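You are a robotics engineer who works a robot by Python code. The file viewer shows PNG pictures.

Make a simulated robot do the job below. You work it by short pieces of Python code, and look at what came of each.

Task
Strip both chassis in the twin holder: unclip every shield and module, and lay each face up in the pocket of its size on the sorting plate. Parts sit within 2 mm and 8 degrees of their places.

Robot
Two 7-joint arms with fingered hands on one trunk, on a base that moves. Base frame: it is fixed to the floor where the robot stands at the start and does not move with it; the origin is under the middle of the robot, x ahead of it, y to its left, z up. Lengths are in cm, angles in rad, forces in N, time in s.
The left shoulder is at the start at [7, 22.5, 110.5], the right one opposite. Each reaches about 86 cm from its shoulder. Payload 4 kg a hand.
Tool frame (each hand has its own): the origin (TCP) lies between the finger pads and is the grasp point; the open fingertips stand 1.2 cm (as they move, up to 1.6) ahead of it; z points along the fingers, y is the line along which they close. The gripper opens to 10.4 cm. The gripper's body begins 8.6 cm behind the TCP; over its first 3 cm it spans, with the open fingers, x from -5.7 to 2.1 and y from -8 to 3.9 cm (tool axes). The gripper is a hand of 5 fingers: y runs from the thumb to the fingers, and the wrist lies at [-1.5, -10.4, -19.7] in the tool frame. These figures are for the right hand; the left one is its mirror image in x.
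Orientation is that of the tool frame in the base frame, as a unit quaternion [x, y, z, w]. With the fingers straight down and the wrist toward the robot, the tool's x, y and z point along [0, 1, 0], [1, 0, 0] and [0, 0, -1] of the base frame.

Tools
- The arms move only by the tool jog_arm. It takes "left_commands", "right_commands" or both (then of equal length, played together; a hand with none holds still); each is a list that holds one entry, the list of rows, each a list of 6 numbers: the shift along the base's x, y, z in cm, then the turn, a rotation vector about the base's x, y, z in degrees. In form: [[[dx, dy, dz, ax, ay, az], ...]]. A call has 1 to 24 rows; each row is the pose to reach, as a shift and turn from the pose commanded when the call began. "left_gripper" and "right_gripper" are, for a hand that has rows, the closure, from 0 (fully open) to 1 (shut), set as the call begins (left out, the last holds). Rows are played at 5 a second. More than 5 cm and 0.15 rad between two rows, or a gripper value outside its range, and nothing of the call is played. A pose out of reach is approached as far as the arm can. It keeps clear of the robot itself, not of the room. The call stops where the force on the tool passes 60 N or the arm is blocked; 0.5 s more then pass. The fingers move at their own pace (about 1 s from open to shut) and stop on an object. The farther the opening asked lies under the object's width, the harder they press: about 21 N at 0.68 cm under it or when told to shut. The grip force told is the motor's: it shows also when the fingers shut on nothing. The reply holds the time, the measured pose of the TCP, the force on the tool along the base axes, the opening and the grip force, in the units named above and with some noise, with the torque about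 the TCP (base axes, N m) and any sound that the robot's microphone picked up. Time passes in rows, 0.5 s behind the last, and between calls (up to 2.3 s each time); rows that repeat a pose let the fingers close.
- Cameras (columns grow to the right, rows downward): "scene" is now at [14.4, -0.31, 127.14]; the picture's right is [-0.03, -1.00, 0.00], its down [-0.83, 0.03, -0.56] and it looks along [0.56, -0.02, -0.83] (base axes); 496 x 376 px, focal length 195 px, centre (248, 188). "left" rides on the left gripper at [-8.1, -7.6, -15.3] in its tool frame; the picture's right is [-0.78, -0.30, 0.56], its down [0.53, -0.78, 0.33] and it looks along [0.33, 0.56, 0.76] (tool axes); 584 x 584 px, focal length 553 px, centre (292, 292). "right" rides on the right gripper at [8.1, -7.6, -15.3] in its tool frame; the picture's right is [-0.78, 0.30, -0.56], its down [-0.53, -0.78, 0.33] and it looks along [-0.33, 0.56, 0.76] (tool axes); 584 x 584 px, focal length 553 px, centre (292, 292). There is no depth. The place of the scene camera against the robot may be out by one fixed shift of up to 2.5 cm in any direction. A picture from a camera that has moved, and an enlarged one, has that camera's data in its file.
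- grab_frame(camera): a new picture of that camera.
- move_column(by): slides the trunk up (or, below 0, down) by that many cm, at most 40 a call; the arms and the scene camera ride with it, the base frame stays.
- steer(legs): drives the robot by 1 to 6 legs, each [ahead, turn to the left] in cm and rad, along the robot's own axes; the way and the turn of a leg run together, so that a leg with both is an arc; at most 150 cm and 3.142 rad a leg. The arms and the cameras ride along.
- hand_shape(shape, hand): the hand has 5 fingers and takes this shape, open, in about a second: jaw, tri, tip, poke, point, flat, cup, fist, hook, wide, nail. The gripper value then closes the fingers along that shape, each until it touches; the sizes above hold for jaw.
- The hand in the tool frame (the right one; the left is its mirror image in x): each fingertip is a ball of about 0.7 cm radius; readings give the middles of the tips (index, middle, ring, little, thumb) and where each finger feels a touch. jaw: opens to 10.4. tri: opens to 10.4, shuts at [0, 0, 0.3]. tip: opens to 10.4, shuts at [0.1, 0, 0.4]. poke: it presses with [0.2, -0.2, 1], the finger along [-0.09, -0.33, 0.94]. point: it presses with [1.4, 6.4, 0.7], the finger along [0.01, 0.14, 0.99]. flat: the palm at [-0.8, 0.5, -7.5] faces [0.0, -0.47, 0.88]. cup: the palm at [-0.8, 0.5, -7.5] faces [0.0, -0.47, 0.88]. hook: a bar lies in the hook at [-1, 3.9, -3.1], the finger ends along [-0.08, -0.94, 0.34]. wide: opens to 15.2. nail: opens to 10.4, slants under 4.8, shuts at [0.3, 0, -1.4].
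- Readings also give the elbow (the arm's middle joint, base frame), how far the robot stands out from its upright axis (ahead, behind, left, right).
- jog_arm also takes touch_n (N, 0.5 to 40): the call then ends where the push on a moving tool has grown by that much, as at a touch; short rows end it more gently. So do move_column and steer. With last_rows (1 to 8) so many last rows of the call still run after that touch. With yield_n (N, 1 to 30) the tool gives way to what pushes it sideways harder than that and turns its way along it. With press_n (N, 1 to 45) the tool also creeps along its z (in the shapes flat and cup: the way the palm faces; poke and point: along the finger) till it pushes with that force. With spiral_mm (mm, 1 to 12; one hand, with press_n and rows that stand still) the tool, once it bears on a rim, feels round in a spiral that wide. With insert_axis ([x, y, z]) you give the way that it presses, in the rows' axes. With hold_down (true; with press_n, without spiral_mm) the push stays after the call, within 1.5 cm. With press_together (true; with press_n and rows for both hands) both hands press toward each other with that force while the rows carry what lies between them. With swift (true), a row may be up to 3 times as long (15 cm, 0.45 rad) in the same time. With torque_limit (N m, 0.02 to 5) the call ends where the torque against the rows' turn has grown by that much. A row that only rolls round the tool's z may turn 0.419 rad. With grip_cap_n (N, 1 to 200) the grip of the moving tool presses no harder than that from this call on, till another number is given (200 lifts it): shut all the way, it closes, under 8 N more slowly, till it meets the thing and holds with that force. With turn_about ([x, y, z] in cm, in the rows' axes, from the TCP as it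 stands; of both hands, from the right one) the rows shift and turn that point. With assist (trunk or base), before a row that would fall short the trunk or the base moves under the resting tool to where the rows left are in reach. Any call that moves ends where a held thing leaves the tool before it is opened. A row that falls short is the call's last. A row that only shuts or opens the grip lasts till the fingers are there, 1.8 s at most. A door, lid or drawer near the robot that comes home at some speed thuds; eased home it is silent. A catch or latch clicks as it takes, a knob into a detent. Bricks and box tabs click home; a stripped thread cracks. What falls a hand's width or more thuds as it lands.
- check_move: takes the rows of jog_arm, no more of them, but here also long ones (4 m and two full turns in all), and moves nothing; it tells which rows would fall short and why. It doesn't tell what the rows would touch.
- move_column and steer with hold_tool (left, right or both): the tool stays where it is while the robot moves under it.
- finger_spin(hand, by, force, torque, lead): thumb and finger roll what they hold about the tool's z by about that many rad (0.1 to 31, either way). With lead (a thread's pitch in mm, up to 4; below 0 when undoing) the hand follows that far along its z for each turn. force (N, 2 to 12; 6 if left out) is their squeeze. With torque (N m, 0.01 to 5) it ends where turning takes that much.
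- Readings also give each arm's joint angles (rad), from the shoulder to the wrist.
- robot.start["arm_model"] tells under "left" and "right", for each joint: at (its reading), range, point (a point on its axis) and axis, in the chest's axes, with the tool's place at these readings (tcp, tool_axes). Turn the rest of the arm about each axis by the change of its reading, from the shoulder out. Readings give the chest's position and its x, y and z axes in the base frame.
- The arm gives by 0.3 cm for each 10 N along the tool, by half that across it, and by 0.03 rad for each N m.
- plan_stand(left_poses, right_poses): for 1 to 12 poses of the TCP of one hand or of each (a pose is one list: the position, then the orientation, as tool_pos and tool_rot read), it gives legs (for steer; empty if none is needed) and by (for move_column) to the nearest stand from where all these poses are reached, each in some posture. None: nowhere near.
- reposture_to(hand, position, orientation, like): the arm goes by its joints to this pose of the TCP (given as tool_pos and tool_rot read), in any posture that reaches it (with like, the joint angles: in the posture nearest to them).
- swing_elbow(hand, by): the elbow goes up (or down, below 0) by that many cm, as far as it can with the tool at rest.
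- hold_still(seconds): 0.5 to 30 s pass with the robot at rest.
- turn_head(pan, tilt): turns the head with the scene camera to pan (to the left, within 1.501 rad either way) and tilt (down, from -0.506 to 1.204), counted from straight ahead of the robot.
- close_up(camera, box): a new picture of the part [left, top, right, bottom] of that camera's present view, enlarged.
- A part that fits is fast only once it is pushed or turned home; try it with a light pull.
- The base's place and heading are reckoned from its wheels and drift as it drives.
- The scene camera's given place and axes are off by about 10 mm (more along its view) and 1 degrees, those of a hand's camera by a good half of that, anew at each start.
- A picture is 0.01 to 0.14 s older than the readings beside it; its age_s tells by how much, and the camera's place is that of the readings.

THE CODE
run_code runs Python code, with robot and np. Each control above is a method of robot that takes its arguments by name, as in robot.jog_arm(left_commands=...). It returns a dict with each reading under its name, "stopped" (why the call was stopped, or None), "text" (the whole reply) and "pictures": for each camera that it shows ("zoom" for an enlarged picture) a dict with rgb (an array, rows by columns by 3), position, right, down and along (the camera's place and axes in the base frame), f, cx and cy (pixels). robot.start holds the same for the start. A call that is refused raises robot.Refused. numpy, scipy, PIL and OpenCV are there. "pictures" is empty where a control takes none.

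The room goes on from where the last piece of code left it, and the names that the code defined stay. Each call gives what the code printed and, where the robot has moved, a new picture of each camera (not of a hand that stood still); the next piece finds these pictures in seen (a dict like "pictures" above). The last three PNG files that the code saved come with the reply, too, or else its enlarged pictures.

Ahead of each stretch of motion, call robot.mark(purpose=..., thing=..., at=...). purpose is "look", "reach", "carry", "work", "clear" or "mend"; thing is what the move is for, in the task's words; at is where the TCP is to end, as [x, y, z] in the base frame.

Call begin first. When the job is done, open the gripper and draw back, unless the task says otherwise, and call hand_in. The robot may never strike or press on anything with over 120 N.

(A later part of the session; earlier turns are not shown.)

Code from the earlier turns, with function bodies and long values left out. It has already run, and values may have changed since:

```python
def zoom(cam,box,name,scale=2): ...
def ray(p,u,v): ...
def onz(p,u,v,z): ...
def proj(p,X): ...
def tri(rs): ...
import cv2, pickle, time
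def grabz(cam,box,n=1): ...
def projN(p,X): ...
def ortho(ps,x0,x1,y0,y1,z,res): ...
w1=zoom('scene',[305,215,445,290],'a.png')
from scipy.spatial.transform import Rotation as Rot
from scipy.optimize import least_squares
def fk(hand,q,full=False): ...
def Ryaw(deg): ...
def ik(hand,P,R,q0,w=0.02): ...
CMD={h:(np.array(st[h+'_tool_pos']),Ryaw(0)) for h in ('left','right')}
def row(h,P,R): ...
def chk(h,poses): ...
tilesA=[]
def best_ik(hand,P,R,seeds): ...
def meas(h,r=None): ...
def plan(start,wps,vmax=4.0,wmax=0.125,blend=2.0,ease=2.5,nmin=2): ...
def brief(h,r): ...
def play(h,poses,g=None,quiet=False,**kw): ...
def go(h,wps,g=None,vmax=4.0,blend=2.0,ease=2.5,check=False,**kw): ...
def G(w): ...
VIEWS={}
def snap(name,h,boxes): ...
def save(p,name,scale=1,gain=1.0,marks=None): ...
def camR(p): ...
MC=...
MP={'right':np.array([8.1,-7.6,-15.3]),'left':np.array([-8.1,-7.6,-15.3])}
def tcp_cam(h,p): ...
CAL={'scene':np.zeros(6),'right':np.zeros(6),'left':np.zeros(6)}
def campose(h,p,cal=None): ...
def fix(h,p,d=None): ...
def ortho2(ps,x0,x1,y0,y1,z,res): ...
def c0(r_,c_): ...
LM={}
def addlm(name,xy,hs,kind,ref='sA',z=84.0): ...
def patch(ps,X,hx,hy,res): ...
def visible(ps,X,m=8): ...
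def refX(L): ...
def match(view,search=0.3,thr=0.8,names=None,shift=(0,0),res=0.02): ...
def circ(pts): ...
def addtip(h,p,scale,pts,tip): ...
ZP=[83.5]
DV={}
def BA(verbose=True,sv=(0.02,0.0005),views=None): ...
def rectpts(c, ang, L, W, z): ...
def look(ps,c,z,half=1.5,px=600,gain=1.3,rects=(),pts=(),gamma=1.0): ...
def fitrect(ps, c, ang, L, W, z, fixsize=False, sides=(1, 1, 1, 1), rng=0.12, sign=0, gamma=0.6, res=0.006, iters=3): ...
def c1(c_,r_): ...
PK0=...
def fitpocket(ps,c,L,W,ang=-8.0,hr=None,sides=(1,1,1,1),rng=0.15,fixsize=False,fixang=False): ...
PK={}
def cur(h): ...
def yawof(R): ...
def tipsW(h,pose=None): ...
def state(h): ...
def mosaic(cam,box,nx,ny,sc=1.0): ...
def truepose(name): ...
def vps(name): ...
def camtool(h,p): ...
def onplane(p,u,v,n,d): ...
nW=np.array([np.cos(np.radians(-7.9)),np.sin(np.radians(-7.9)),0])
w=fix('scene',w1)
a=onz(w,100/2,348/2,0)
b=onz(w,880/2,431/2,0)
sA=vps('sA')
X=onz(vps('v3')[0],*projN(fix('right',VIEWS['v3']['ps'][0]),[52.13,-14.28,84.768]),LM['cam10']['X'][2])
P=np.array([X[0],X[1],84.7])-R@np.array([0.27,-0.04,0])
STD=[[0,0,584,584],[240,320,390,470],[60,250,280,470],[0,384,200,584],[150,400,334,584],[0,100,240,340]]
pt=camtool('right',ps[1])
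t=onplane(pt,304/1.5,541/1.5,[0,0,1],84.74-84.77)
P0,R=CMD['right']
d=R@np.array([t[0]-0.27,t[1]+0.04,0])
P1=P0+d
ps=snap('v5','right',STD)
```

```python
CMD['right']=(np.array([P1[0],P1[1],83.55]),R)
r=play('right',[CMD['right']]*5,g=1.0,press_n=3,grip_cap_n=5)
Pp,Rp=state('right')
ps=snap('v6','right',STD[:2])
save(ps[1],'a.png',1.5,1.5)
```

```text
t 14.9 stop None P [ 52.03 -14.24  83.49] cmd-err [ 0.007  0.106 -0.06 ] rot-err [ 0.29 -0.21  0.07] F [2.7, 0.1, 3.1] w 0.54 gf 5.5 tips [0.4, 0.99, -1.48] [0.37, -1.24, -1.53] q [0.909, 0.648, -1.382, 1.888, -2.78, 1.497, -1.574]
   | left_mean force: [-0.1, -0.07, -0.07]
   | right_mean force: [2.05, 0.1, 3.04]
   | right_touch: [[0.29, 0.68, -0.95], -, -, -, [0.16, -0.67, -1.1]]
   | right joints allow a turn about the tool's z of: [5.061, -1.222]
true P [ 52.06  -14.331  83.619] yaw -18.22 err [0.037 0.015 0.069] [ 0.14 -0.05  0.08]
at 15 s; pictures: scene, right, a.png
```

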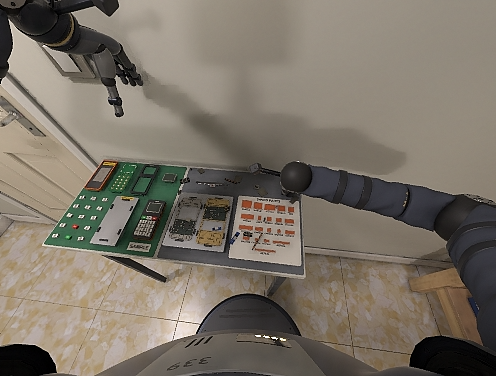

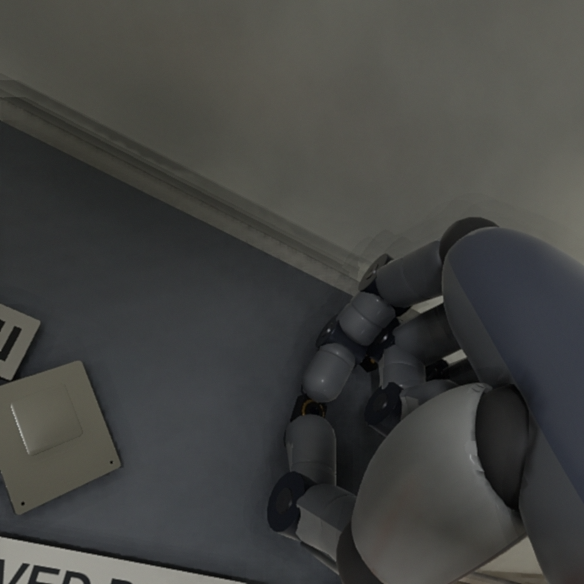

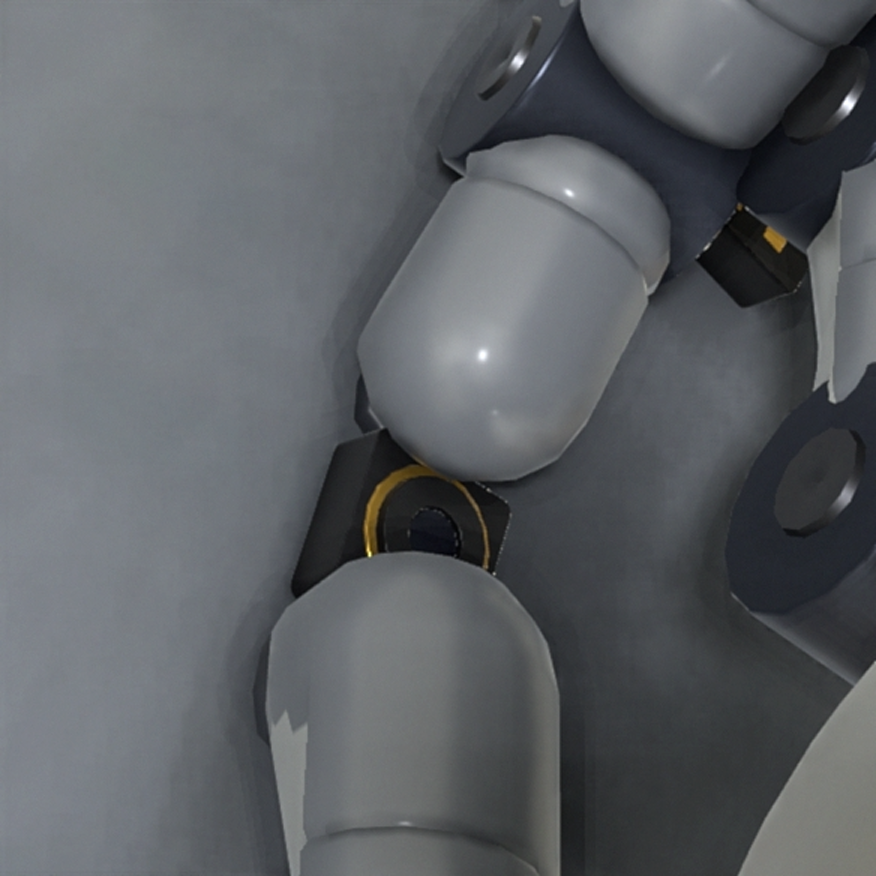

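```python
PKD={}
def refit_pockets(init=False):
    global PK
    sA=vps('sA');p=sA[0];M=np.array([p['right'],p['down'],p['along']])
    for k,(c_,r_,L,W) in PK0.items():
        if k not in PKD:
            # first fit was made with the first calibration: find it again from the lettering's shift
            PKD[k]=None
    for k in PK0:
        d=M.T@PKRAY[k];c=(p['position']+d*(ZP[0]-p['position'][2])/d[2])[:2]
        L,W=PSZ[k]
        f=fitpocket(sA,c,L+.08,W+.08,ang=-7.9,fixsize=True,sides=(1,1,1,0) if k=='camS' else (1,1,1,1),rng=0.1);PK[k]=f
        d=M@(np.r_[f[0],ZP[0]]-p['position']);PKRAY[k]=d/np.linalg.norm(d)
PSZ={'shieldA':(3.0,2.6),'shieldB':(2.6,2.2),'speakerL':(3.3,1.9),'shieldC':(2.3,1.9),'sim':(1.7,1.7),'shieldD':(3.8,1.5),'jack':(0.8,1.4),'shieldE':(1.3,1.3),'shieldF':(1.6,1.2),'speakerS':(2.6,1.2),'socketL':(4.0,1.1),'dual':(2.2,1.0),'camL':(1.0,1.0),'motR':(1.0,1.0),'socketS':(2.6,.9),'motor':(1.8,.8),'camS':(.8,.8),'ear':(1.5,.6),'aerialS':(4.6,.5),'aerialL':(5.5,.4)}
cal1={'scene':np.r_[1.28,0.106,0.804,np.radians([0.369,-0.853,-0.163])]}
o_,R_=campose('scene',tilesA[0],cal1)
PKRAY={}
for k in PK:
    c=PK[k][0]+(np.array([0,0.08]) if k=='camS' else 0)
    d=R_.T@(np.r_[c,84.385]-o_);PKRAY[k]=d/np.linalg.norm(d)
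HR=0.17
refit_pockets();refit_pockets()
for k in PK:print('%-9s'%k,PK[k][0],'%.1f L%.2f W%.2f q%.2f'%PK[k][1:])
CMD['right']=(np.array([P1[0],P1[1],83.57]),R)
P0=CMD['right'][0]
Rt=Ryaw(-7.9);Pt=np.r_[PK['camL'][0],ZP[0]+0.17-0.72+0.9]-Rt@np.array([0.35,-0.14,0])
robot.mark(purpose='carry',thing='camera module',at=[float(Pt[0]),float(Pt[1]),float(Pt[2]-.9)])
lift=[(P0+[0,0,.8],R),(P0+[0,0,1.6],R)]
poses=lift+plan(lift[-1],[(P0+[-.5,0,4.2],R),(Pt+[1,-.4,2.6],Rt),(Pt,Rt)],vmax=3,blend=3,ease=2)
print(chk('right',poses))
r=play('right',poses)
state('right')
ps=snap('v7','right',STD)
print(match('v7',0.35))
save(ps[1],'a.png',1.5,1.5)
```

```text
shieldA   [45.39  -1.086] -7.7 L3.08 W2.68 q0.90
shieldB   [44.712 -4.62 ] -7.8 L2.68 W2.28 q0.83
speakerL  [44.06  -8.305] -7.7 L3.38 W1.98 q0.71
shieldC   [ 43.578 -11.853] -7.9 L2.38 W1.98 q0.81
sim       [ 43.075 -14.816] -7.6 L1.78 W1.78 q0.85
shieldD   [41.016 -1.198] -7.7 L3.88 W1.58 q0.93
jack      [40.463 -4.904] -8.3 L0.88 W1.48 q0.74
shieldE   [40.022 -7.764] -7.7 L1.38 W1.38 q0.76
shieldF   [ 39.587 -10.625] -7.5 L1.68 W1.28 q0.92
speakerS  [ 39.166 -13.726] -7.8 L2.68 W1.28 q0.88
socketL   [37.488 -0.67 ] -7.7 L4.08 W1.18 q0.93
dual      [36.915 -4.517] -7.7 L2.28 W1.08 q0.99
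camL      [36.517 -7.431] -7.5 L1.08 W1.08 q1.00
motR      [ 36.14  -10.292] 26.3 L1.08 W1.08 q0.54
socketS   [ 35.658 -13.402] -7.8 L2.68 W0.98 q0.95
motor     [34.23  -0.737] -7.8 L1.88 W0.88 q0.87
camS      [33.732 -3.685] -4.6 L0.88 W0.88 q0.54
ear       [33.354 -6.452] -7.7 L1.58 W0.68 q0.89
aerialS   [ 32.749 -10.537] -7.7 L4.68 W0.58 q0.95
aerialL   [30.628 -5.915] -7.7 L5.58 W0.48 q0.99
every row is in reach
right fingertips at the last pose, as now bent (base frame): [[37.5, -7.5, 86.4], [36.1, -8.6, 90.7], [35.6, -10.2, 91.4], [35.3, -11.3, 91.9], [35.3, -7.3, 86.5]]
t 17.5 stop None P [36.78 -7.76 85.03] cmd-err [ 0.173  0.037 -0.099] rot-err [0.25 0.06 0.03] F [-0.2, -0.1, 0.0] w 0.4 gf 4.8 tips [0.39, 0.8, -1.32] [0.25, -1.33, -1.46] q [1.178, 0.524, -1.915, 2.302, -2.77, 1.712, -1.119]
   | right_touch: [[0.07, 0.23, -0.84], -, -, -, [0.12, -0.7, -0.94]]
   | right joints allow a turn about the tool's z of: [4.887, -1.571]
true P [36.767 -7.78  85.03 ] yaw -7.74 err [ 0.159  0.017 -0.098] [0.04 0.12 0.16]
{'t0': [-0.109, 0.017, 0.96], 't1': [-0.11, 0.024, 0.96], 't2': [-0.108, 0.034, 0.94], 't3': [-0.106, 0.042, 0.97], 't4': [-0.106, 0.054, 0.94], 't5': [-0.102, 0.055, 0.85], 't9': [-0.085, 0.018, 0.97], 't10': [-0.084, 0.023, 0.97], 't11': [-0.081, 0.033, 0.97], 't12': [-0.082, 0.038, 0.98], 't13': [-0.077, 0.048, 0.88], 't19': [-0.07, 0.012, 0.9], 't20': [-0.062, 0.029, 0.96], 't21': [-0.06, 0.042, 0.94], 't27': [-0.049, 0.009, 0.93], 't28': [-0.053, 0.017, 0.98], 't29': [-0.051, 0.035, 0.95], 't30': [-0.049, 0.039, 0.96], 't35': [-0.136, 0.046, 0.97], 't36': [-0.131, 0.054, 0.96], 't37': [-0.129, 0.058, 0.97], 't38': [-0.127, 0.065, 0.97], 't39': [-0.123, 0.077, 0.95], 'sim': [-0.167, 0.043, 0.97], 'jack': [-0.261, -0.037, 0.92], 'spk15': [-0.064, 0.013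, 0.97], 'dual1': [-0.115, -0.017, 0.85], 'sh9a': [-0.162, 0.031, 0.93], 'sh9b': [-0.133, 0.042, 0.96], 'sh9c': [-0.147, 0.069, 0.92]}
at 18 s; pictures: scene, right, a.png
```

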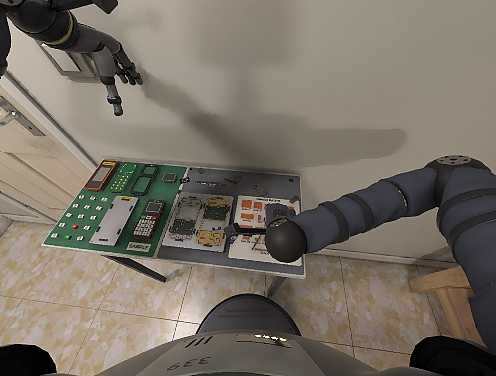

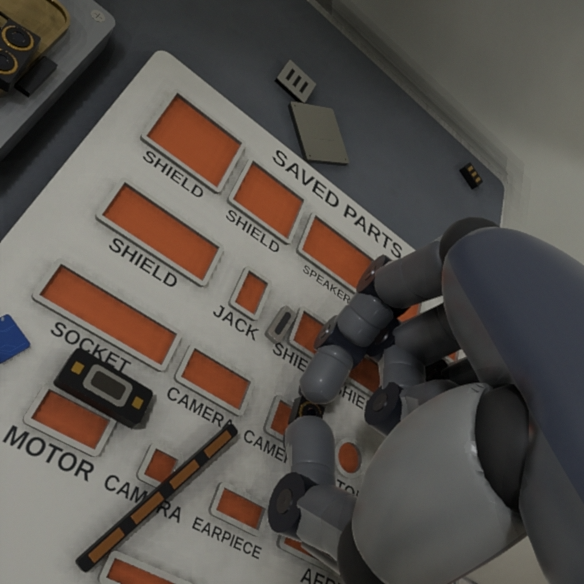

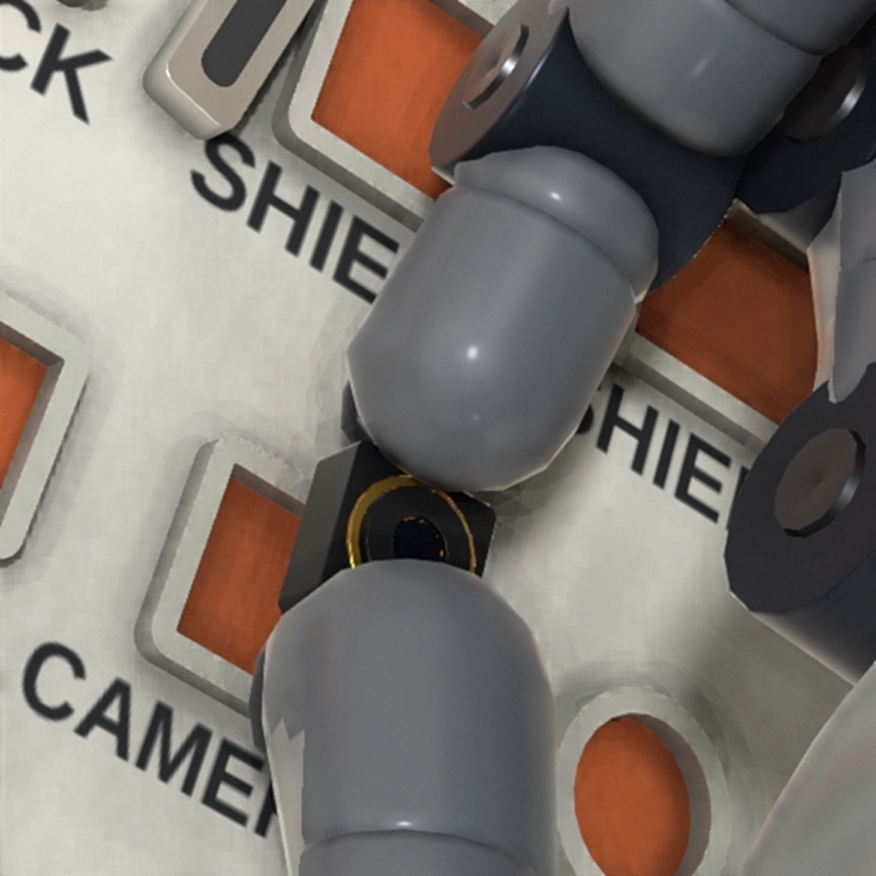

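```python
LM['dual1']['obs'].pop('v7',None)
BA(sv=(0.1,0.0015));match('v7',0.15);BA(sv=(0.1,0.0015))
refit_pockets()
Pv,Rv=truepose('v7');print(Pv,yawof(Rv),Pv-CMD['right'][0],np.degrees(Rot.from_matrix(Rv@CMD['right'][1].T).as_rotvec()))
for k in ('dual','jack','shieldD','shieldA','ear','camS','camL'):
    print(k,PK[k][:2],fitpocket(vps('v7'),PK[k][0],PK[k][2],PK[k][3],rng=.1))
print('ring z on mat',LM['cam10']['X'][2],ZP[0],LM['sim']['X'][2])
zt=Pv[2]+1.09
a=look(vps('v7'),PK['camL'][0],zt,1.0,700,gamma=.5,rects=[rectpts(PK['camL'][0],-7.8,1,1,zt)])
b=look(vps('v7'),PK['camL'][0],ZP[0]+HR,1.0,700,gamma=.8,gain=1.1,rects=[rectpts(PK['camL'][0],-7.8,1.08,1.08,zt)])
save(np.hstack([a,b]),'a.png')
```

```text
scene [1.219 0.129 0.399] [ 0.351 -1.054 -0.303] sd [0.27  0.148 0.276] [0.124 0.225 0.28 ]
right [-0.258 -0.696 -0.577] [ 0.172  0.031 -0.182] sd [0.056 0.1   0.26 ] [0.212 0.154 0.255]
left [-0.118  0.215 -0.335] [-0.196  0.133  0.298] sd [0.37  0.381 0.338] [0.479 0.451 0.551]
plate z 84.72026394351862 0.2573500313988764 tip res [-0.021 -0.064  0.02   0.058]
sA 64 rms 0.0047 [-0.011  0.01  -0.004] [-0.005 -0.027  0.005]
sB 64 rms 0.0047 [ 0.012 -0.018  0.001] [0.01  0.024 0.001]
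rA 2 rms 0.0021 [ 0.013 -0.035 -0.023] [-0.015  0.     0.008]
lA 2 rms 0.0031 [-0.013  0.004  0.01 ] [ 0.002  0.006 -0.003]
v2 13 rms 0.0017 [ 0.047 -0.05  -0.006] [-0.016 -0.013 -0.052]
v3 24 rms 0.0022 [-0.066  0.12   0.014] [0.006 0.042 0.048]
v7 29 rms 0.0216 [ 0.014 -0.001  0.047] [ 0.01  -0.041  0.001]
bad [('jack', 'v7', [-0.1, -0.13])]
scene [1.214 0.129 0.398] [ 0.35  -1.049 -0.305] sd [0.27  0.147 0.276] [0.122 0.225 0.28 ]
right [-0.259 -0.697 -0.578] [ 0.168  0.034 -0.185] sd [0.056 0.1   0.26 ] [0.211 0.153 0.255]
left [-0.117  0.216 -0.335] [-0.197  0.134  0.298] sd [0.37  0.381 0.338] [0.479 0.451 0.551]
plate z 84.72041743673849 0.25734462905104766 tip res [-0.021 -0.064  0.02   0.058]
sA 64 rms 0.0047 [-0.011  0.009 -0.004] [-0.004 -0.026  0.005]
sB 64 rms 0.0047 [ 0.012 -0.017  0.001] [0.009 0.024 0.001]
rA 2 rms 0.0020 [ 0.014 -0.034 -0.023] [-0.015 -0.     0.008]
lA 2 rms 0.0031 [-0.013  0.004  0.01 ] [ 0.002  0.006 -0.003]
v2 13 rms 0.0016 [ 0.047 -0.051 -0.006] [-0.016 -0.013 -0.052]
v3 24 rms 0.0022 [-0.066  0.12   0.014] [0.005 0.041 0.048]
v7 30 rms 0.0218 [ 0.015 -0.001  0.047] [ 0.01 -0.04 -0.  ]
bad [('jack', 'v7', [-0.1, -0.14])]
[36.792 -7.778 85.08 ] -7.743145624786167 [ 0.185  0.019 -0.049] [0.047 0.083 0.157]
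dual (array([36.913, -4.529]), np.float64(-7.64096345938897)) (array([36.913, -4.532]), np.float64(-7.699879876960855), np.float64(2.2678372849852493), np.float64(1.0807077951487856), 1.0)
jack (array([40.468, -4.915]), np.float64(-8.713190040001109)) (array([40.473, -4.913]), np.float64(-7.801326375066915), np.float64(0.8665941281502304), np.float64(1.4733484252673539), 1.0)
shieldD (array([41.02 , -1.201]), np.float64(-7.682722871850785)) (array([41.025, -1.202]), np.float64(-7.694011937217916), np.float64(3.878716168484442), np.float64(1.5755808340916295), 1.0)
shieldA (array([45.404, -1.085]), np.float64(-7.610746987098915)) (array([45.408, -1.087]), np.float64(-7.737698055636045), np.float64(3.0851691662899867), np.float64(2.666698857224436), 0.9895104895104895)
ear (array([33.348, -6.47 ]), np.float64(-7.566776032205619)) (array([33.343, -6.468]), np.float64(-7.651455631418657), np.float64(1.570813556810157), np.float64(0.6876816990627875), 1.0)
camS (array([33.726, -3.689]), np.float64(-5.506015567399129)) (array([33.775, -3.645]), np.float64(-8.472622272303564), np.float64(0.8423601789902655), np.float64(0.7882229976607431), 0.7435897435897436)
camL (array([36.518, -7.445]), np.float64(-7.509269737841866)) (array([36.517, -7.449]), np.float64(-7.693174964194018), np.float64(1.0779305131692276), np.float64(1.0824727215750318), 1.0)
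ring z on mat 84.71156082155449 84.72041743673849 84.49954671018955
at 18 s; pictures: a.png
```

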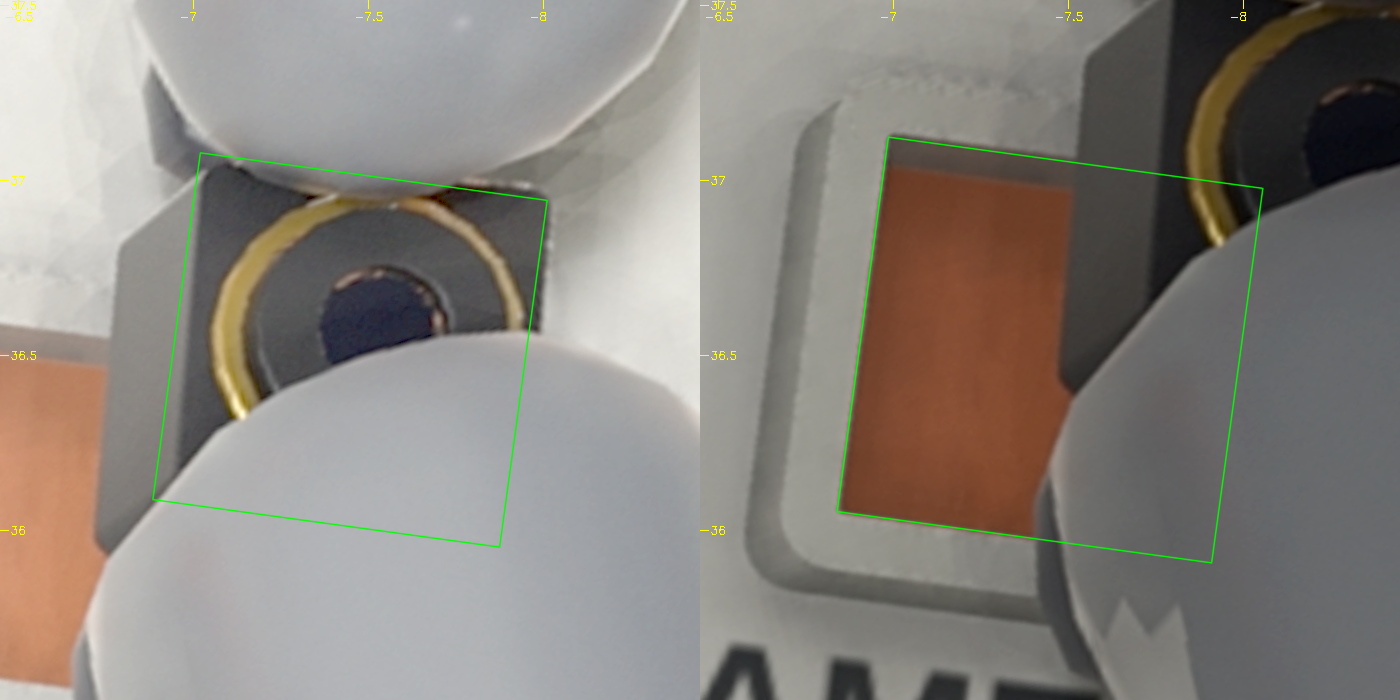

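```python
LM['jack']['obs'].pop('v7',None)
def locate(name,search=0.4,verbose=True,names=None):
    v=VIEWS[name];h=v['h'];o0,R0_=campose(h,v['ps'][0]);DV[name]=np.zeros(6)
    good=names or [n for n,L in LM.items() if L['alive'] and (L['kind']=='text' or len(L['obs'])>=3)]
    for s_ in (search,0.12):
        m=match(name,s_,names=good)
        ns=list(m)
        if len(ns)<1: print('no landmarks');return truepose(name)
        X=np.array([LM[n]['X'] for n in ns]);od=np.array([LM[n]['obs'][name] for n in ns]);sg=np.array([.006 if LM[n]['kind']=='text' else .02 for n in ns])
        def res(d):
            D=(X-o0-d[:3])@(Rot.from_rotvec(d[3:]).as_matrix()@R0_);return D[:,:2]-od[:,:2]/od[:,2:]*D[:,2:]
        d=DV[name].copy();w=np.ones(len(ns))
        for it in range(5):
            d=least_squares(lambda d:np.r_[(res(d)/sg[:,None]*w[:,None]).ravel(),d[:3]/.1,d[3:]/.002],d).x
            w=1/np.sqrt(1+((res(d)/sg[:,None])**2).sum(1)/6)
        DV[name]=d
    e=np.linalg.norm(res(d),axis=1)
    for n,ee in zip(ns,e):
        if ee>0.04: LM[n]['obs'].pop(name,None)
    P,R=truepose(name)
    if verbose:print(name,'n',len(ns),'med err %.4f'%np.median(e),'bad',[n for n,ee in zip(ns,e) if ee>0.04],'P',P,'yaw %.2f'%yawof(R),'vs cmd',P-CMD[h][0],np.degrees(Rot.from_matrix(R@CMD[h][1].T).as_rotvec()).round(2))
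    return P,R
def Rz(d): return Rot.from_euler('z',d,degrees=True).as_matrix()
def corrected(h,view,part,shift,dyaw,dz):
    # new commanded pose that turns the held part about its middle, then shifts it
    Pv,Rv=truepose(view);Pc,Rc=CMD[h];off=np.r_[Pv[:2]-np.array(part[:2]),0]
    return Pc+Rz(dyaw)@off-off+np.array([shift[0],shift[1],dz]),Rz(dyaw)@Rc
PANG=-7.7
T=corrected('right','v7',[36.525,-7.50],[-0.005,0.05],-3.3,-0.55)
r=go('right',[T],vmax=0.5,ease=1)
ps=snap('v8','right',STD)
Pv,Rv=locate('v8')
zt=Pv[2]+1.09
a=look(vps('v8'),PK['camL'][0],zt,1.0,700,gamma=.5,rects=[rectpts(PK['camL'][0],PANG,1,1,zt)])
b=look(vps('v8'),PK['camL'][0],zt-0.43,1.0,700,gamma=.8,gain=1.1,rects=[rectpts(PK['camL'][0],PANG,1.0,1.0,zt)])
save(np.hstack([a,b]),'a.png');save(ps[1],'b.png',1.5,1.5)
```

```text
t 18.6 stop None P [36.58 -7.67 84.51] cmd-err [-0.006  0.092 -0.069] rot-err [-0.31  0.19  0.08] F [-0.3, 0.2, 0.6] w 0.4 gf 5.2 tips [0.39, 0.8, -1.32] [0.25, -1.33, -1.46] q [1.215, 0.473, -1.976, 2.272, -2.731, 1.73, -1.012]
   | right_touch: [[0.08, 0.39, -0.93], -, -, -, [0.03, -0.72, -0.96]]
   | right joints allow a turn about the tool's z of: [5.411, -0.524]
v8 n 27 med err 0.0009 bad [] P [36.585 -7.713 84.486] yaw -11.04 vs cmd [-0.001  0.049 -0.092] [-0.41  0.19  0.16]
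at 19 s; pictures: scene, right, a.png, b.png
```

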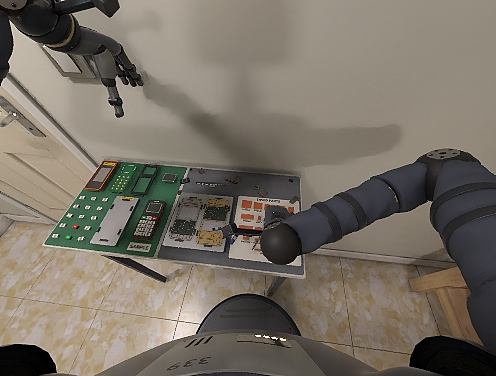

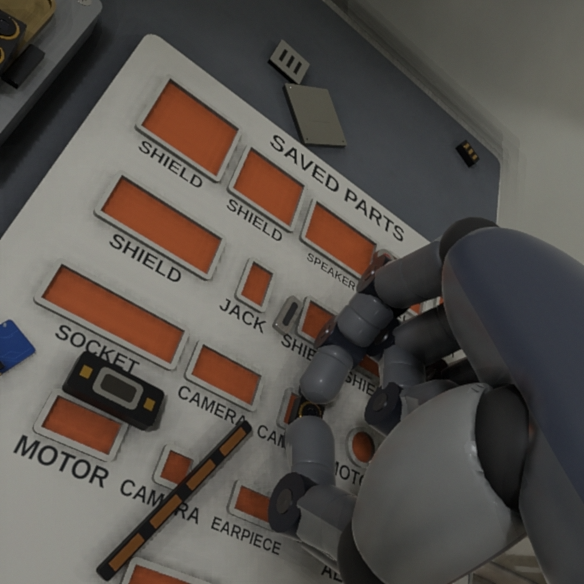

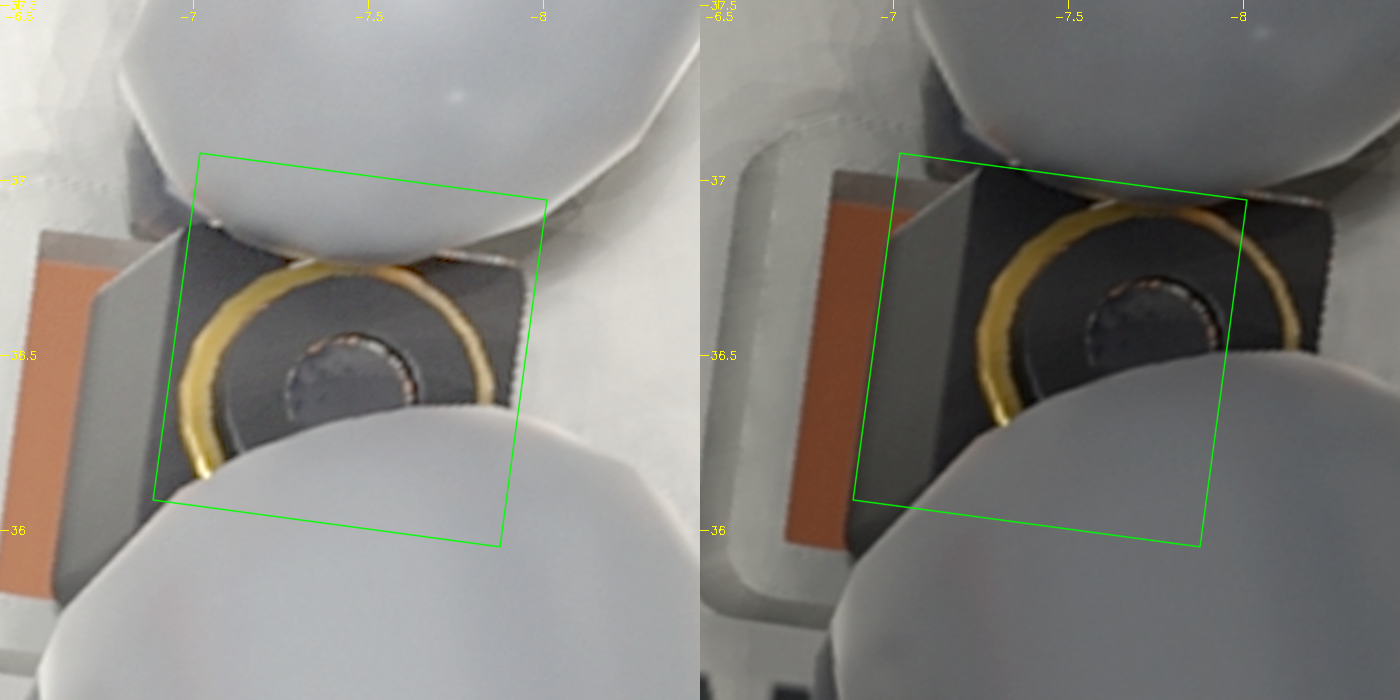

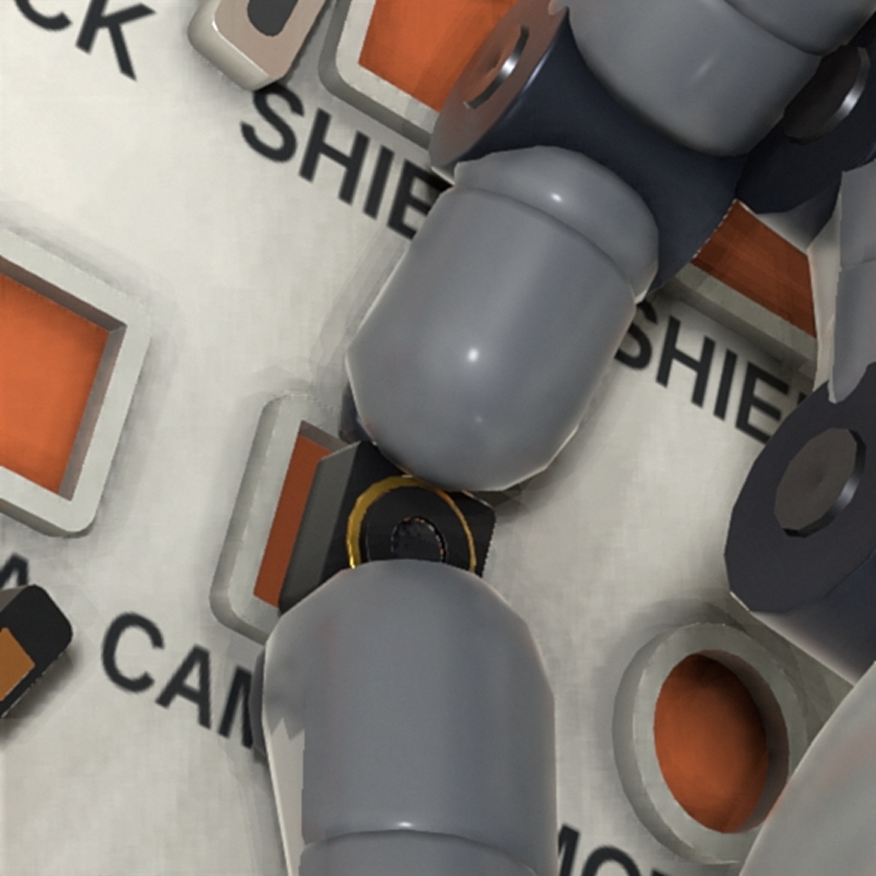

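```python
T=corrected('right','v8',[36.33,-7.39],[0.185,-0.05],0,-0.14)
r=play('right',[T]*3)
ps=snap('v9','right',STD)
Pv,Rv=locate('v9')
zt=Pv[2]+1.09
a=look(vps('v9'),PK['camL'][0],zt,1.0,700,gamma=.5,rects=[rectpts(PK['camL'][0],PANG,1,1,zt)])
b=look(vps('v9'),PK['camL'][0],zt-0.43,1.0,700,gamma=.8,gain=1.1,rects=[rectpts(PK['camL'][0],PANG,1.0,1.0,zt)])
save(np.hstack([a,b]),'a.png')
```

```text
t 19.3 stop None P [36.66 -7.75 84.31] cmd-err [-0.111  0.062 -0.129] rot-err [-0.31  0.19  0.17] F [-0.5, -0.2, 0.1] w 0.4 gf 5.1 tips [0.39, 0.8, -1.32] [0.25, -1.33, -1.46] q [1.255, 0.463, -2.011, 2.271, -2.71, 1.707, -0.981]
   | left_mean force: [0.36, -0.15, -0.52]
   | right_mean force: [-0.28, -0.23, 0.29]
   | right_touch: [[0.08, 0.35, -0.86], -, -, -, [0.12, -0.7, -1.02]]
   | right joints allow a turn about the tool's z of: [5.411, -0.349]
v9 n 28 med err 0.0012 bad [] P [36.745 -7.81  84.352] yaw -11.00 vs cmd [-0.025  0.002 -0.087] [-0.4   0.19  0.2 ]
at 19 s; pictures: scene, a.png
```

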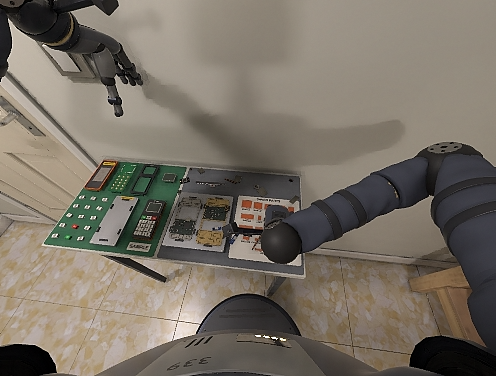

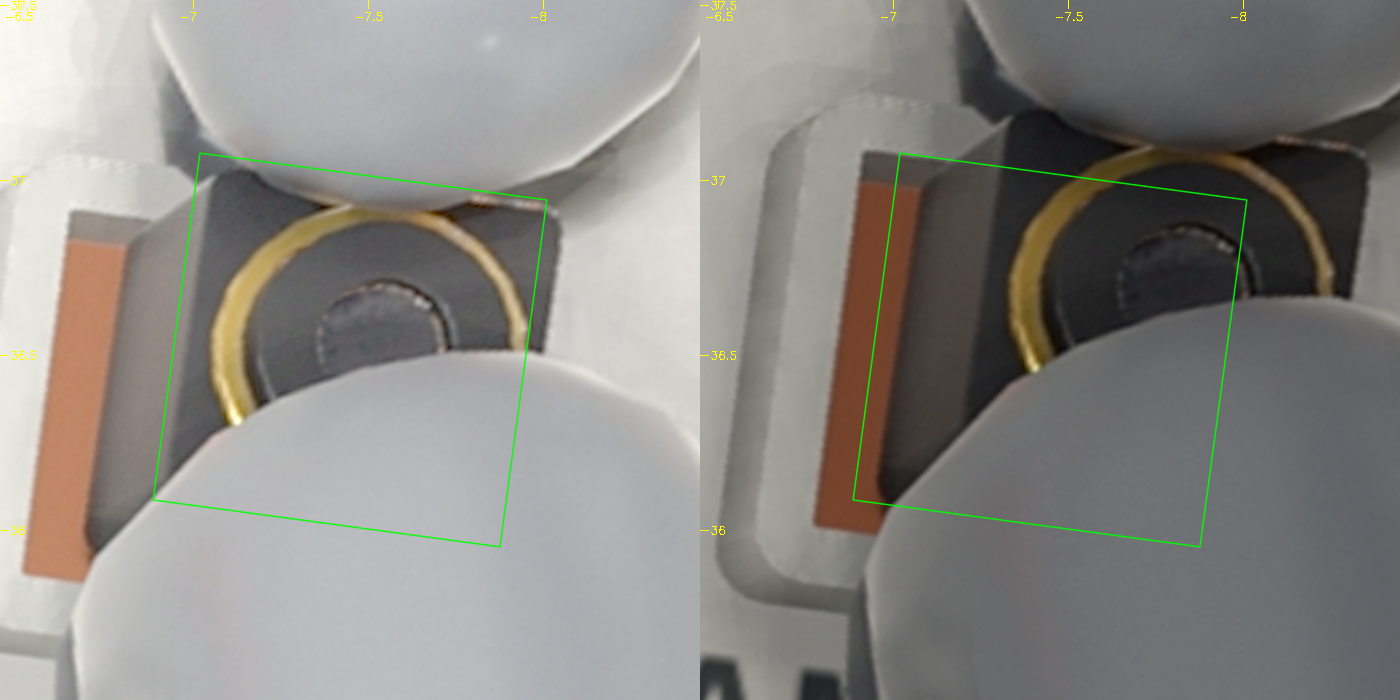

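```python
P1,R1=corrected('right','v9',[36.49,-7.51],[0.03,0.06],-0.5,0)
r=play('right',[(P1+[0,0,-dz],R1) for dz in (0.03,0.08,0.14,0.2,0.26,0.32,0.38)],touch_n=1.5)
ps=snap('v10','right',STD)
Pv,Rv=locate('v10')
zt=Pv[2]+1.09
a=look(vps('v10'),PK['camL'][0],zt,1.0,700,gamma=.5,rects=[rectpts(PK['camL'][0],PANG,1,1,zt)])
save(a,'a.png');save(ps[1],'b.png',1.5,1.5)
```

```text
t 20.7 stop stopped in row 4 (right hand): the force on the tool changed by as much as was asked; the commanded pose now lies on the row's line, as far along as the tool got P [36.68 -7.71 84.28] cmd-err [-0.118  0.044  0.221] rot-err [0.18 0.14 0.25] F [-0.7, -0.4, 1.8] w 0.41 gf 4.9 tips [0.39, 0.8, -1.32] [0.25, -1.33, -1.46] q [1.251, 0.466, -2.007, 2.271, -2.712, 1.705, -0.972]
   | right_touch: [[0.15, 0.25, -0.8], -, -, -, [0.04, -0.81, -0.94]]
   | right joints allow a turn about the tool's z of: [5.411, -0.524]
   | stopped in row 4 (right hand): the force on the tool changed by as much as was asked; the commanded pose now lies on the row's line, as far along as the tool got
v10 n 26 med err 0.0013 bad [] P [36.776 -7.778 84.317] yaw -11.51 vs cmd [-0.022 -0.023  0.258] [0.09 0.19 0.19]
at 21 s; pictures: scene, a.png, b.png
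```

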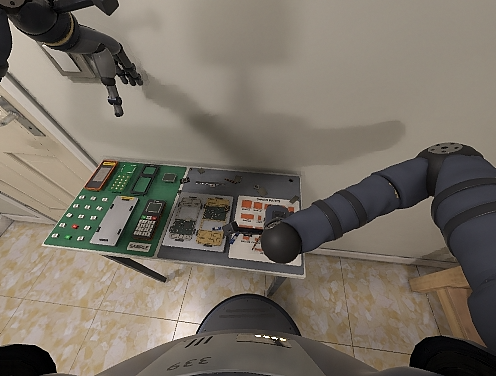

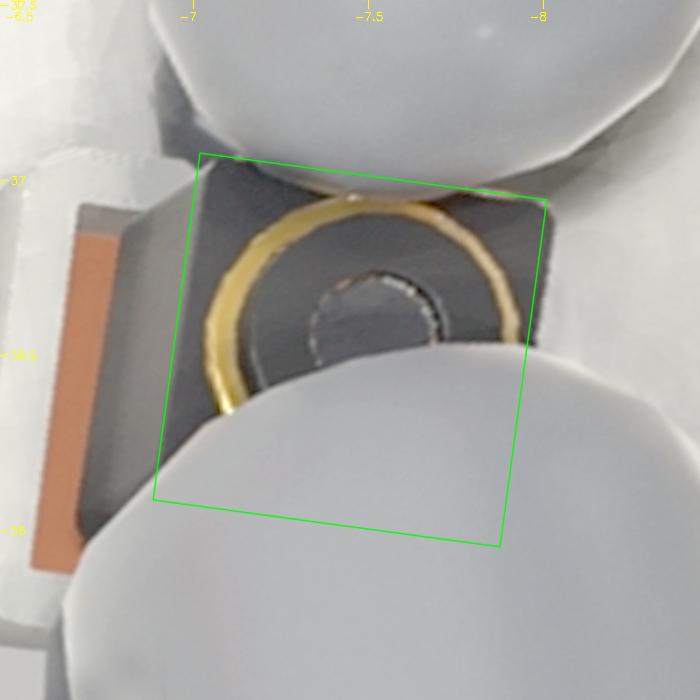

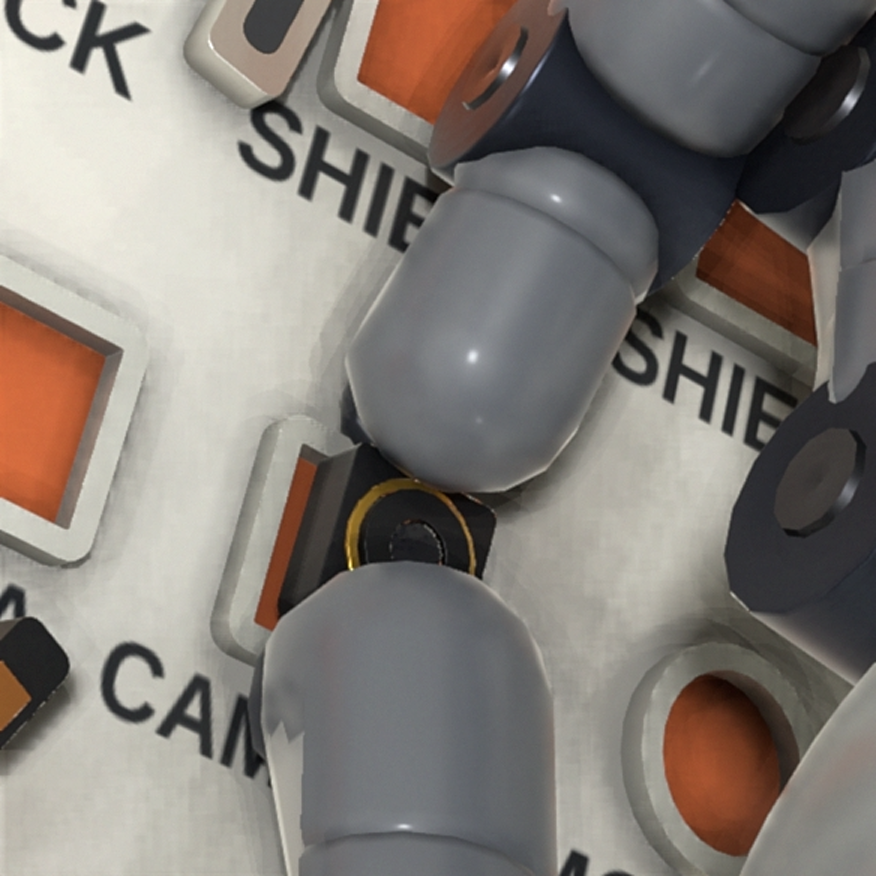

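```python
def ringfit(p,z,c,r0=0.43):
    # gold ring's outer edge in the tool frame, on the plane z
    hsv=p['rgb'].astype(float);m=(hsv[...,0]-hsv[...,2]>28)&(hsv[...,1]-hsv[...,2]>16)
    u=projN(p,np.r_[c,z]);yy,xx=np.nonzero(m);k=np.hypot(xx-u[0],yy-u[1])<75;xx=xx[k];yy=yy[k]
    X=np.array([onplane(p,a+.5,b+.5,[0,0,1],z) for a,b in zip(xx,yy)])[:,:2]
    s=least_squares(lambda x:np.linalg.norm(X-x[:2],axis=1)-x[2],[c[0],c[1],.39],loss='cauchy',f_scale=.04).x
    return s
for v,z in (('v4',84.72-84.71),('v5',83.56-84.71),('v6',83.57-84.71),('v9',-1.09),('v9',-1.0),('v10',-1.09)):
    print(v,z,ringfit(camtool('right',VIEWS[v]['ps'][1]),z,[.33,-.15]),VIEWS[v]['r']['right_fingertips'][0],VIEWS[v]['r']['right_fingertips'][4])
a=[cv2.resize(VIEWS[v]['ps'][1]['rgb'][230:440,170:380],None,fx=3,fy=3,interpolation=cv2.INTER_CUBIC) for v in ('v6','v10')]
save((255*(np.hstack(a)/255.)**.55).astype(np.uint8),'a.png')
s=grabz('scene',[255,205,297,237]);save(s,'c.png',2,1.2)
```

```text
v4 0.010000000000005116 [ 0.308 -0.042  0.4  ] [0.3, 1.71, -1.43] [0.21, -1.79, -1.53]
v5 -1.1499999999999915 [ 0.163 -0.021  0.401] [0.3, 1.71, -1.43] [0.21, -1.79, -1.53]
v6 -1.1400000000000006 [ 0.186 -0.213  0.408] [0.4, 0.99, -1.48] [0.37, -1.24, -1.53]
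v9 -1.09 [ 0.231 -0.31   0.423] [0.39, 0.8, -1.32] [0.25, -1.33, -1.46]
v9 -1.0 [ 0.179 -0.271  0.43 ] [0.39, 0.8, -1.32] [0.25, -1.33, -1.46]
v10 -1.09 [ 0.226 -0.319  0.422] [0.39, 0.8, -1.32] [0.25, -1.33, -1.46]
at 21 s; pictures: a.png, c.png
```

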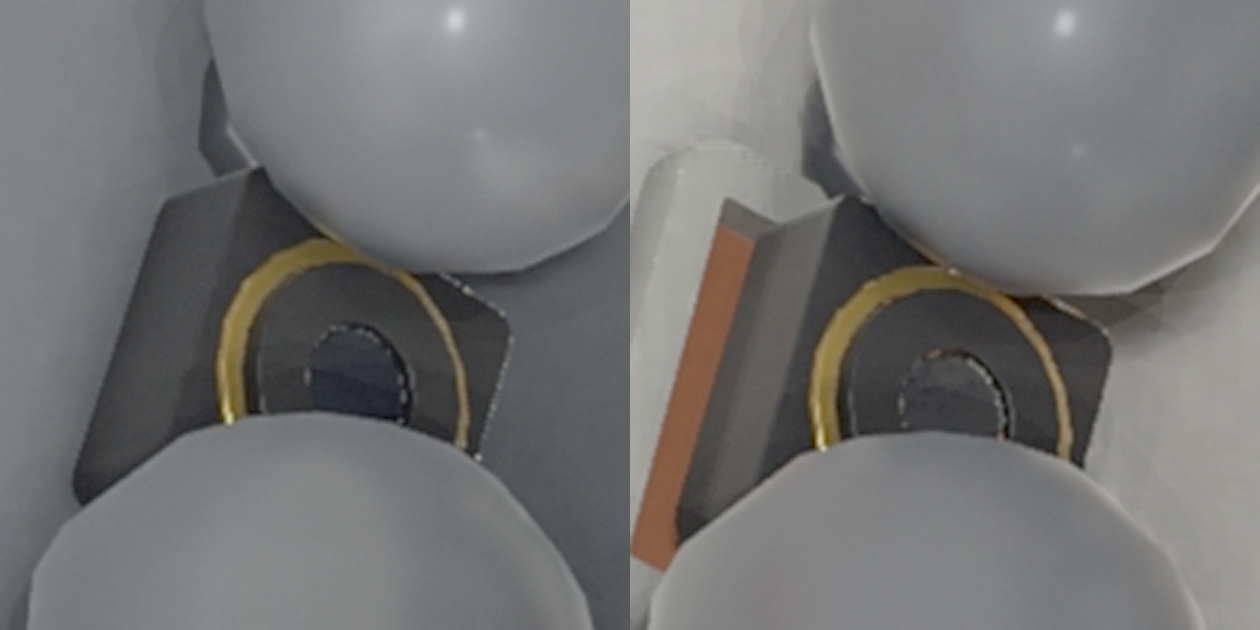

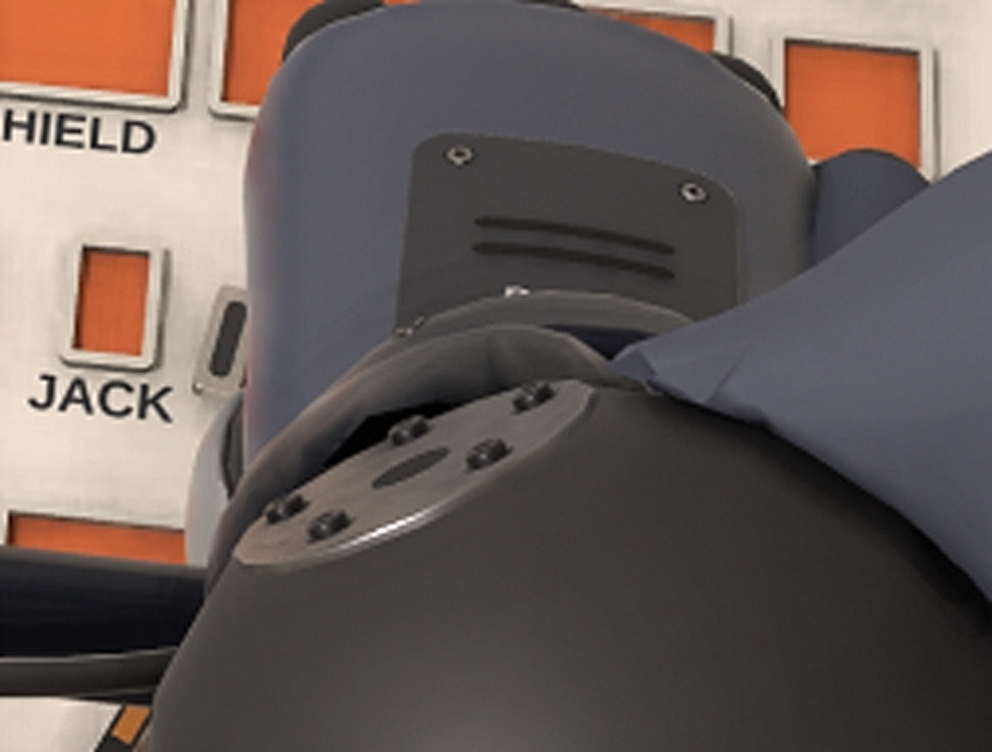

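```python
CMD['right']=(np.array([P1[0],P1[1],84.32]),R1)
T=(CMD['right'][0]+[-0.03,0.065,0.02],R1)
r=play('right',[T]*2)
ps=snap('v11','right',STD);Pv,Rv=locate('v11')
zt=Pv[2]+1.02
a=look(vps('v11'),PK['camL'][0],zt,1.0,700,gamma=.5,rects=[rectpts(PK['camL'][0],PANG,1,1,zt)])
s=ringfit(camtool('right',ps[1]),-1.02,[.2,-.25]);c=(Pv+Rv@np.r_[s[:2],-1.02])[:2];print(c-PK['camL'][0])
if np.abs(c-PK['camL'][0]).max()<0.04:
    robot.mark(purpose='clear',thing='camera module',at=[float(x) for x in T[0]+[0,0,1.5]])
    r=play('right',[T,T,T,(T[0]+[0,0,.5],R1),(T[0]+[0,0,1.5],R1)],g=G(1.5))
    ps=snap('v12','right',STD);locate('v12')
    b=look(vps('v12'),PK['camL'][0],ZP[0]+.45,1.0,700,gamma=.5,rects=[rectpts(PK['camL'][0],PANG,1,1,zt)])
    a=np.hstack([a,b]);save(ps[1],'b.png',1.5,1.5)
save(a,'a.png')
```

```text
t 21.2 stop None P [36.77 -7.77 84.18] cmd-err [ 0.002 -0.081 -0.16 ] rot-err [0.18 0.14 0.25] F [-0.1, -0.2, 0.6] w 0.36 gf 5.3 tips [0.44, 0.75, -1.29] [0.2, -1.33, -1.44] q [1.251, 0.463, -2.007, 2.269, -2.71, 1.707, -0.972]
   | right_touch: [[-0.02, 0.27, -0.75], -, -, -, [0.06, -0.81, -0.86]]
   | right joints allow a turn about the tool's z of: [5.411, -0.524]
v11 n 26 med err 0.0012 bad [] P [36.795 -7.677 84.332] yaw -11.50 vs cmd [ 0.026  0.012 -0.008] [0.09 0.17 0.2 ]
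[-0.07  0.04]
at 21 s; pictures: scene, a.png
```

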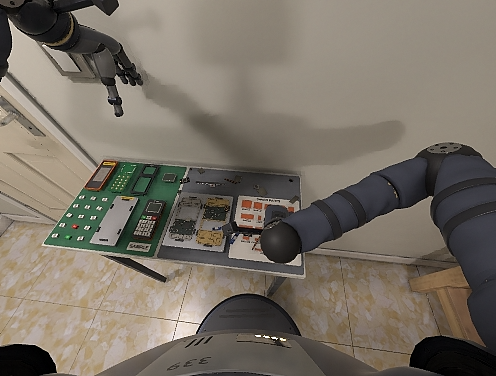

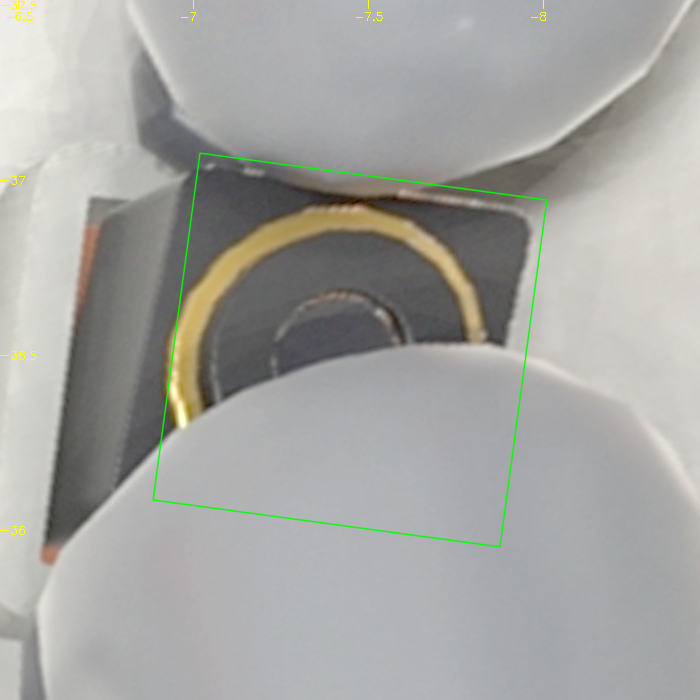

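```python
robot.mark(purpose='clear',thing='camera module',at=[float(x) for x in T[0]+[0,0,1.5]])
r=play('right',[T,T,T,(T[0]+[0,0,.5],R1),(T[0]+[0,0,1.5],R1)],g=G(1.5))
ps=snap('v12','right',STD);locate('v12')
zt=ZP[0]+.45
b=look(vps('v12'),PK['camL'][0],zt,1.0,700,gamma=.5,rects=[rectpts(PK['camL'][0],PANG,1,1,zt)])
save(b,'a.png');save(ps[1],'b.png',1.5,1.5)
```

```text
t 23.3 stop None P [36.74 -7.63 85.81] cmd-err [-0.028  0.059 -0.03 ] rot-err [ 0.16 -0.02  0.09] F [0.2, -0.7, 0.0] w 1.56 gf 0.1 tips [0.27, 1.5, -1.32] [0.27, -1.55, -1.54] q [1.328, 0.442, -2.037, 2.297, -2.649, 1.702, -0.925]
   | right joints allow a turn about the tool's z of: [4.712, -1.571]
v12 n 29 med err 0.0015 bad [] P [36.775 -7.647 85.789] yaw -11.51 vs cmd [ 0.007  0.043 -0.051] [0.08 0.12 0.19]
at 23 s; pictures: scene, right, a.png, b.png
```

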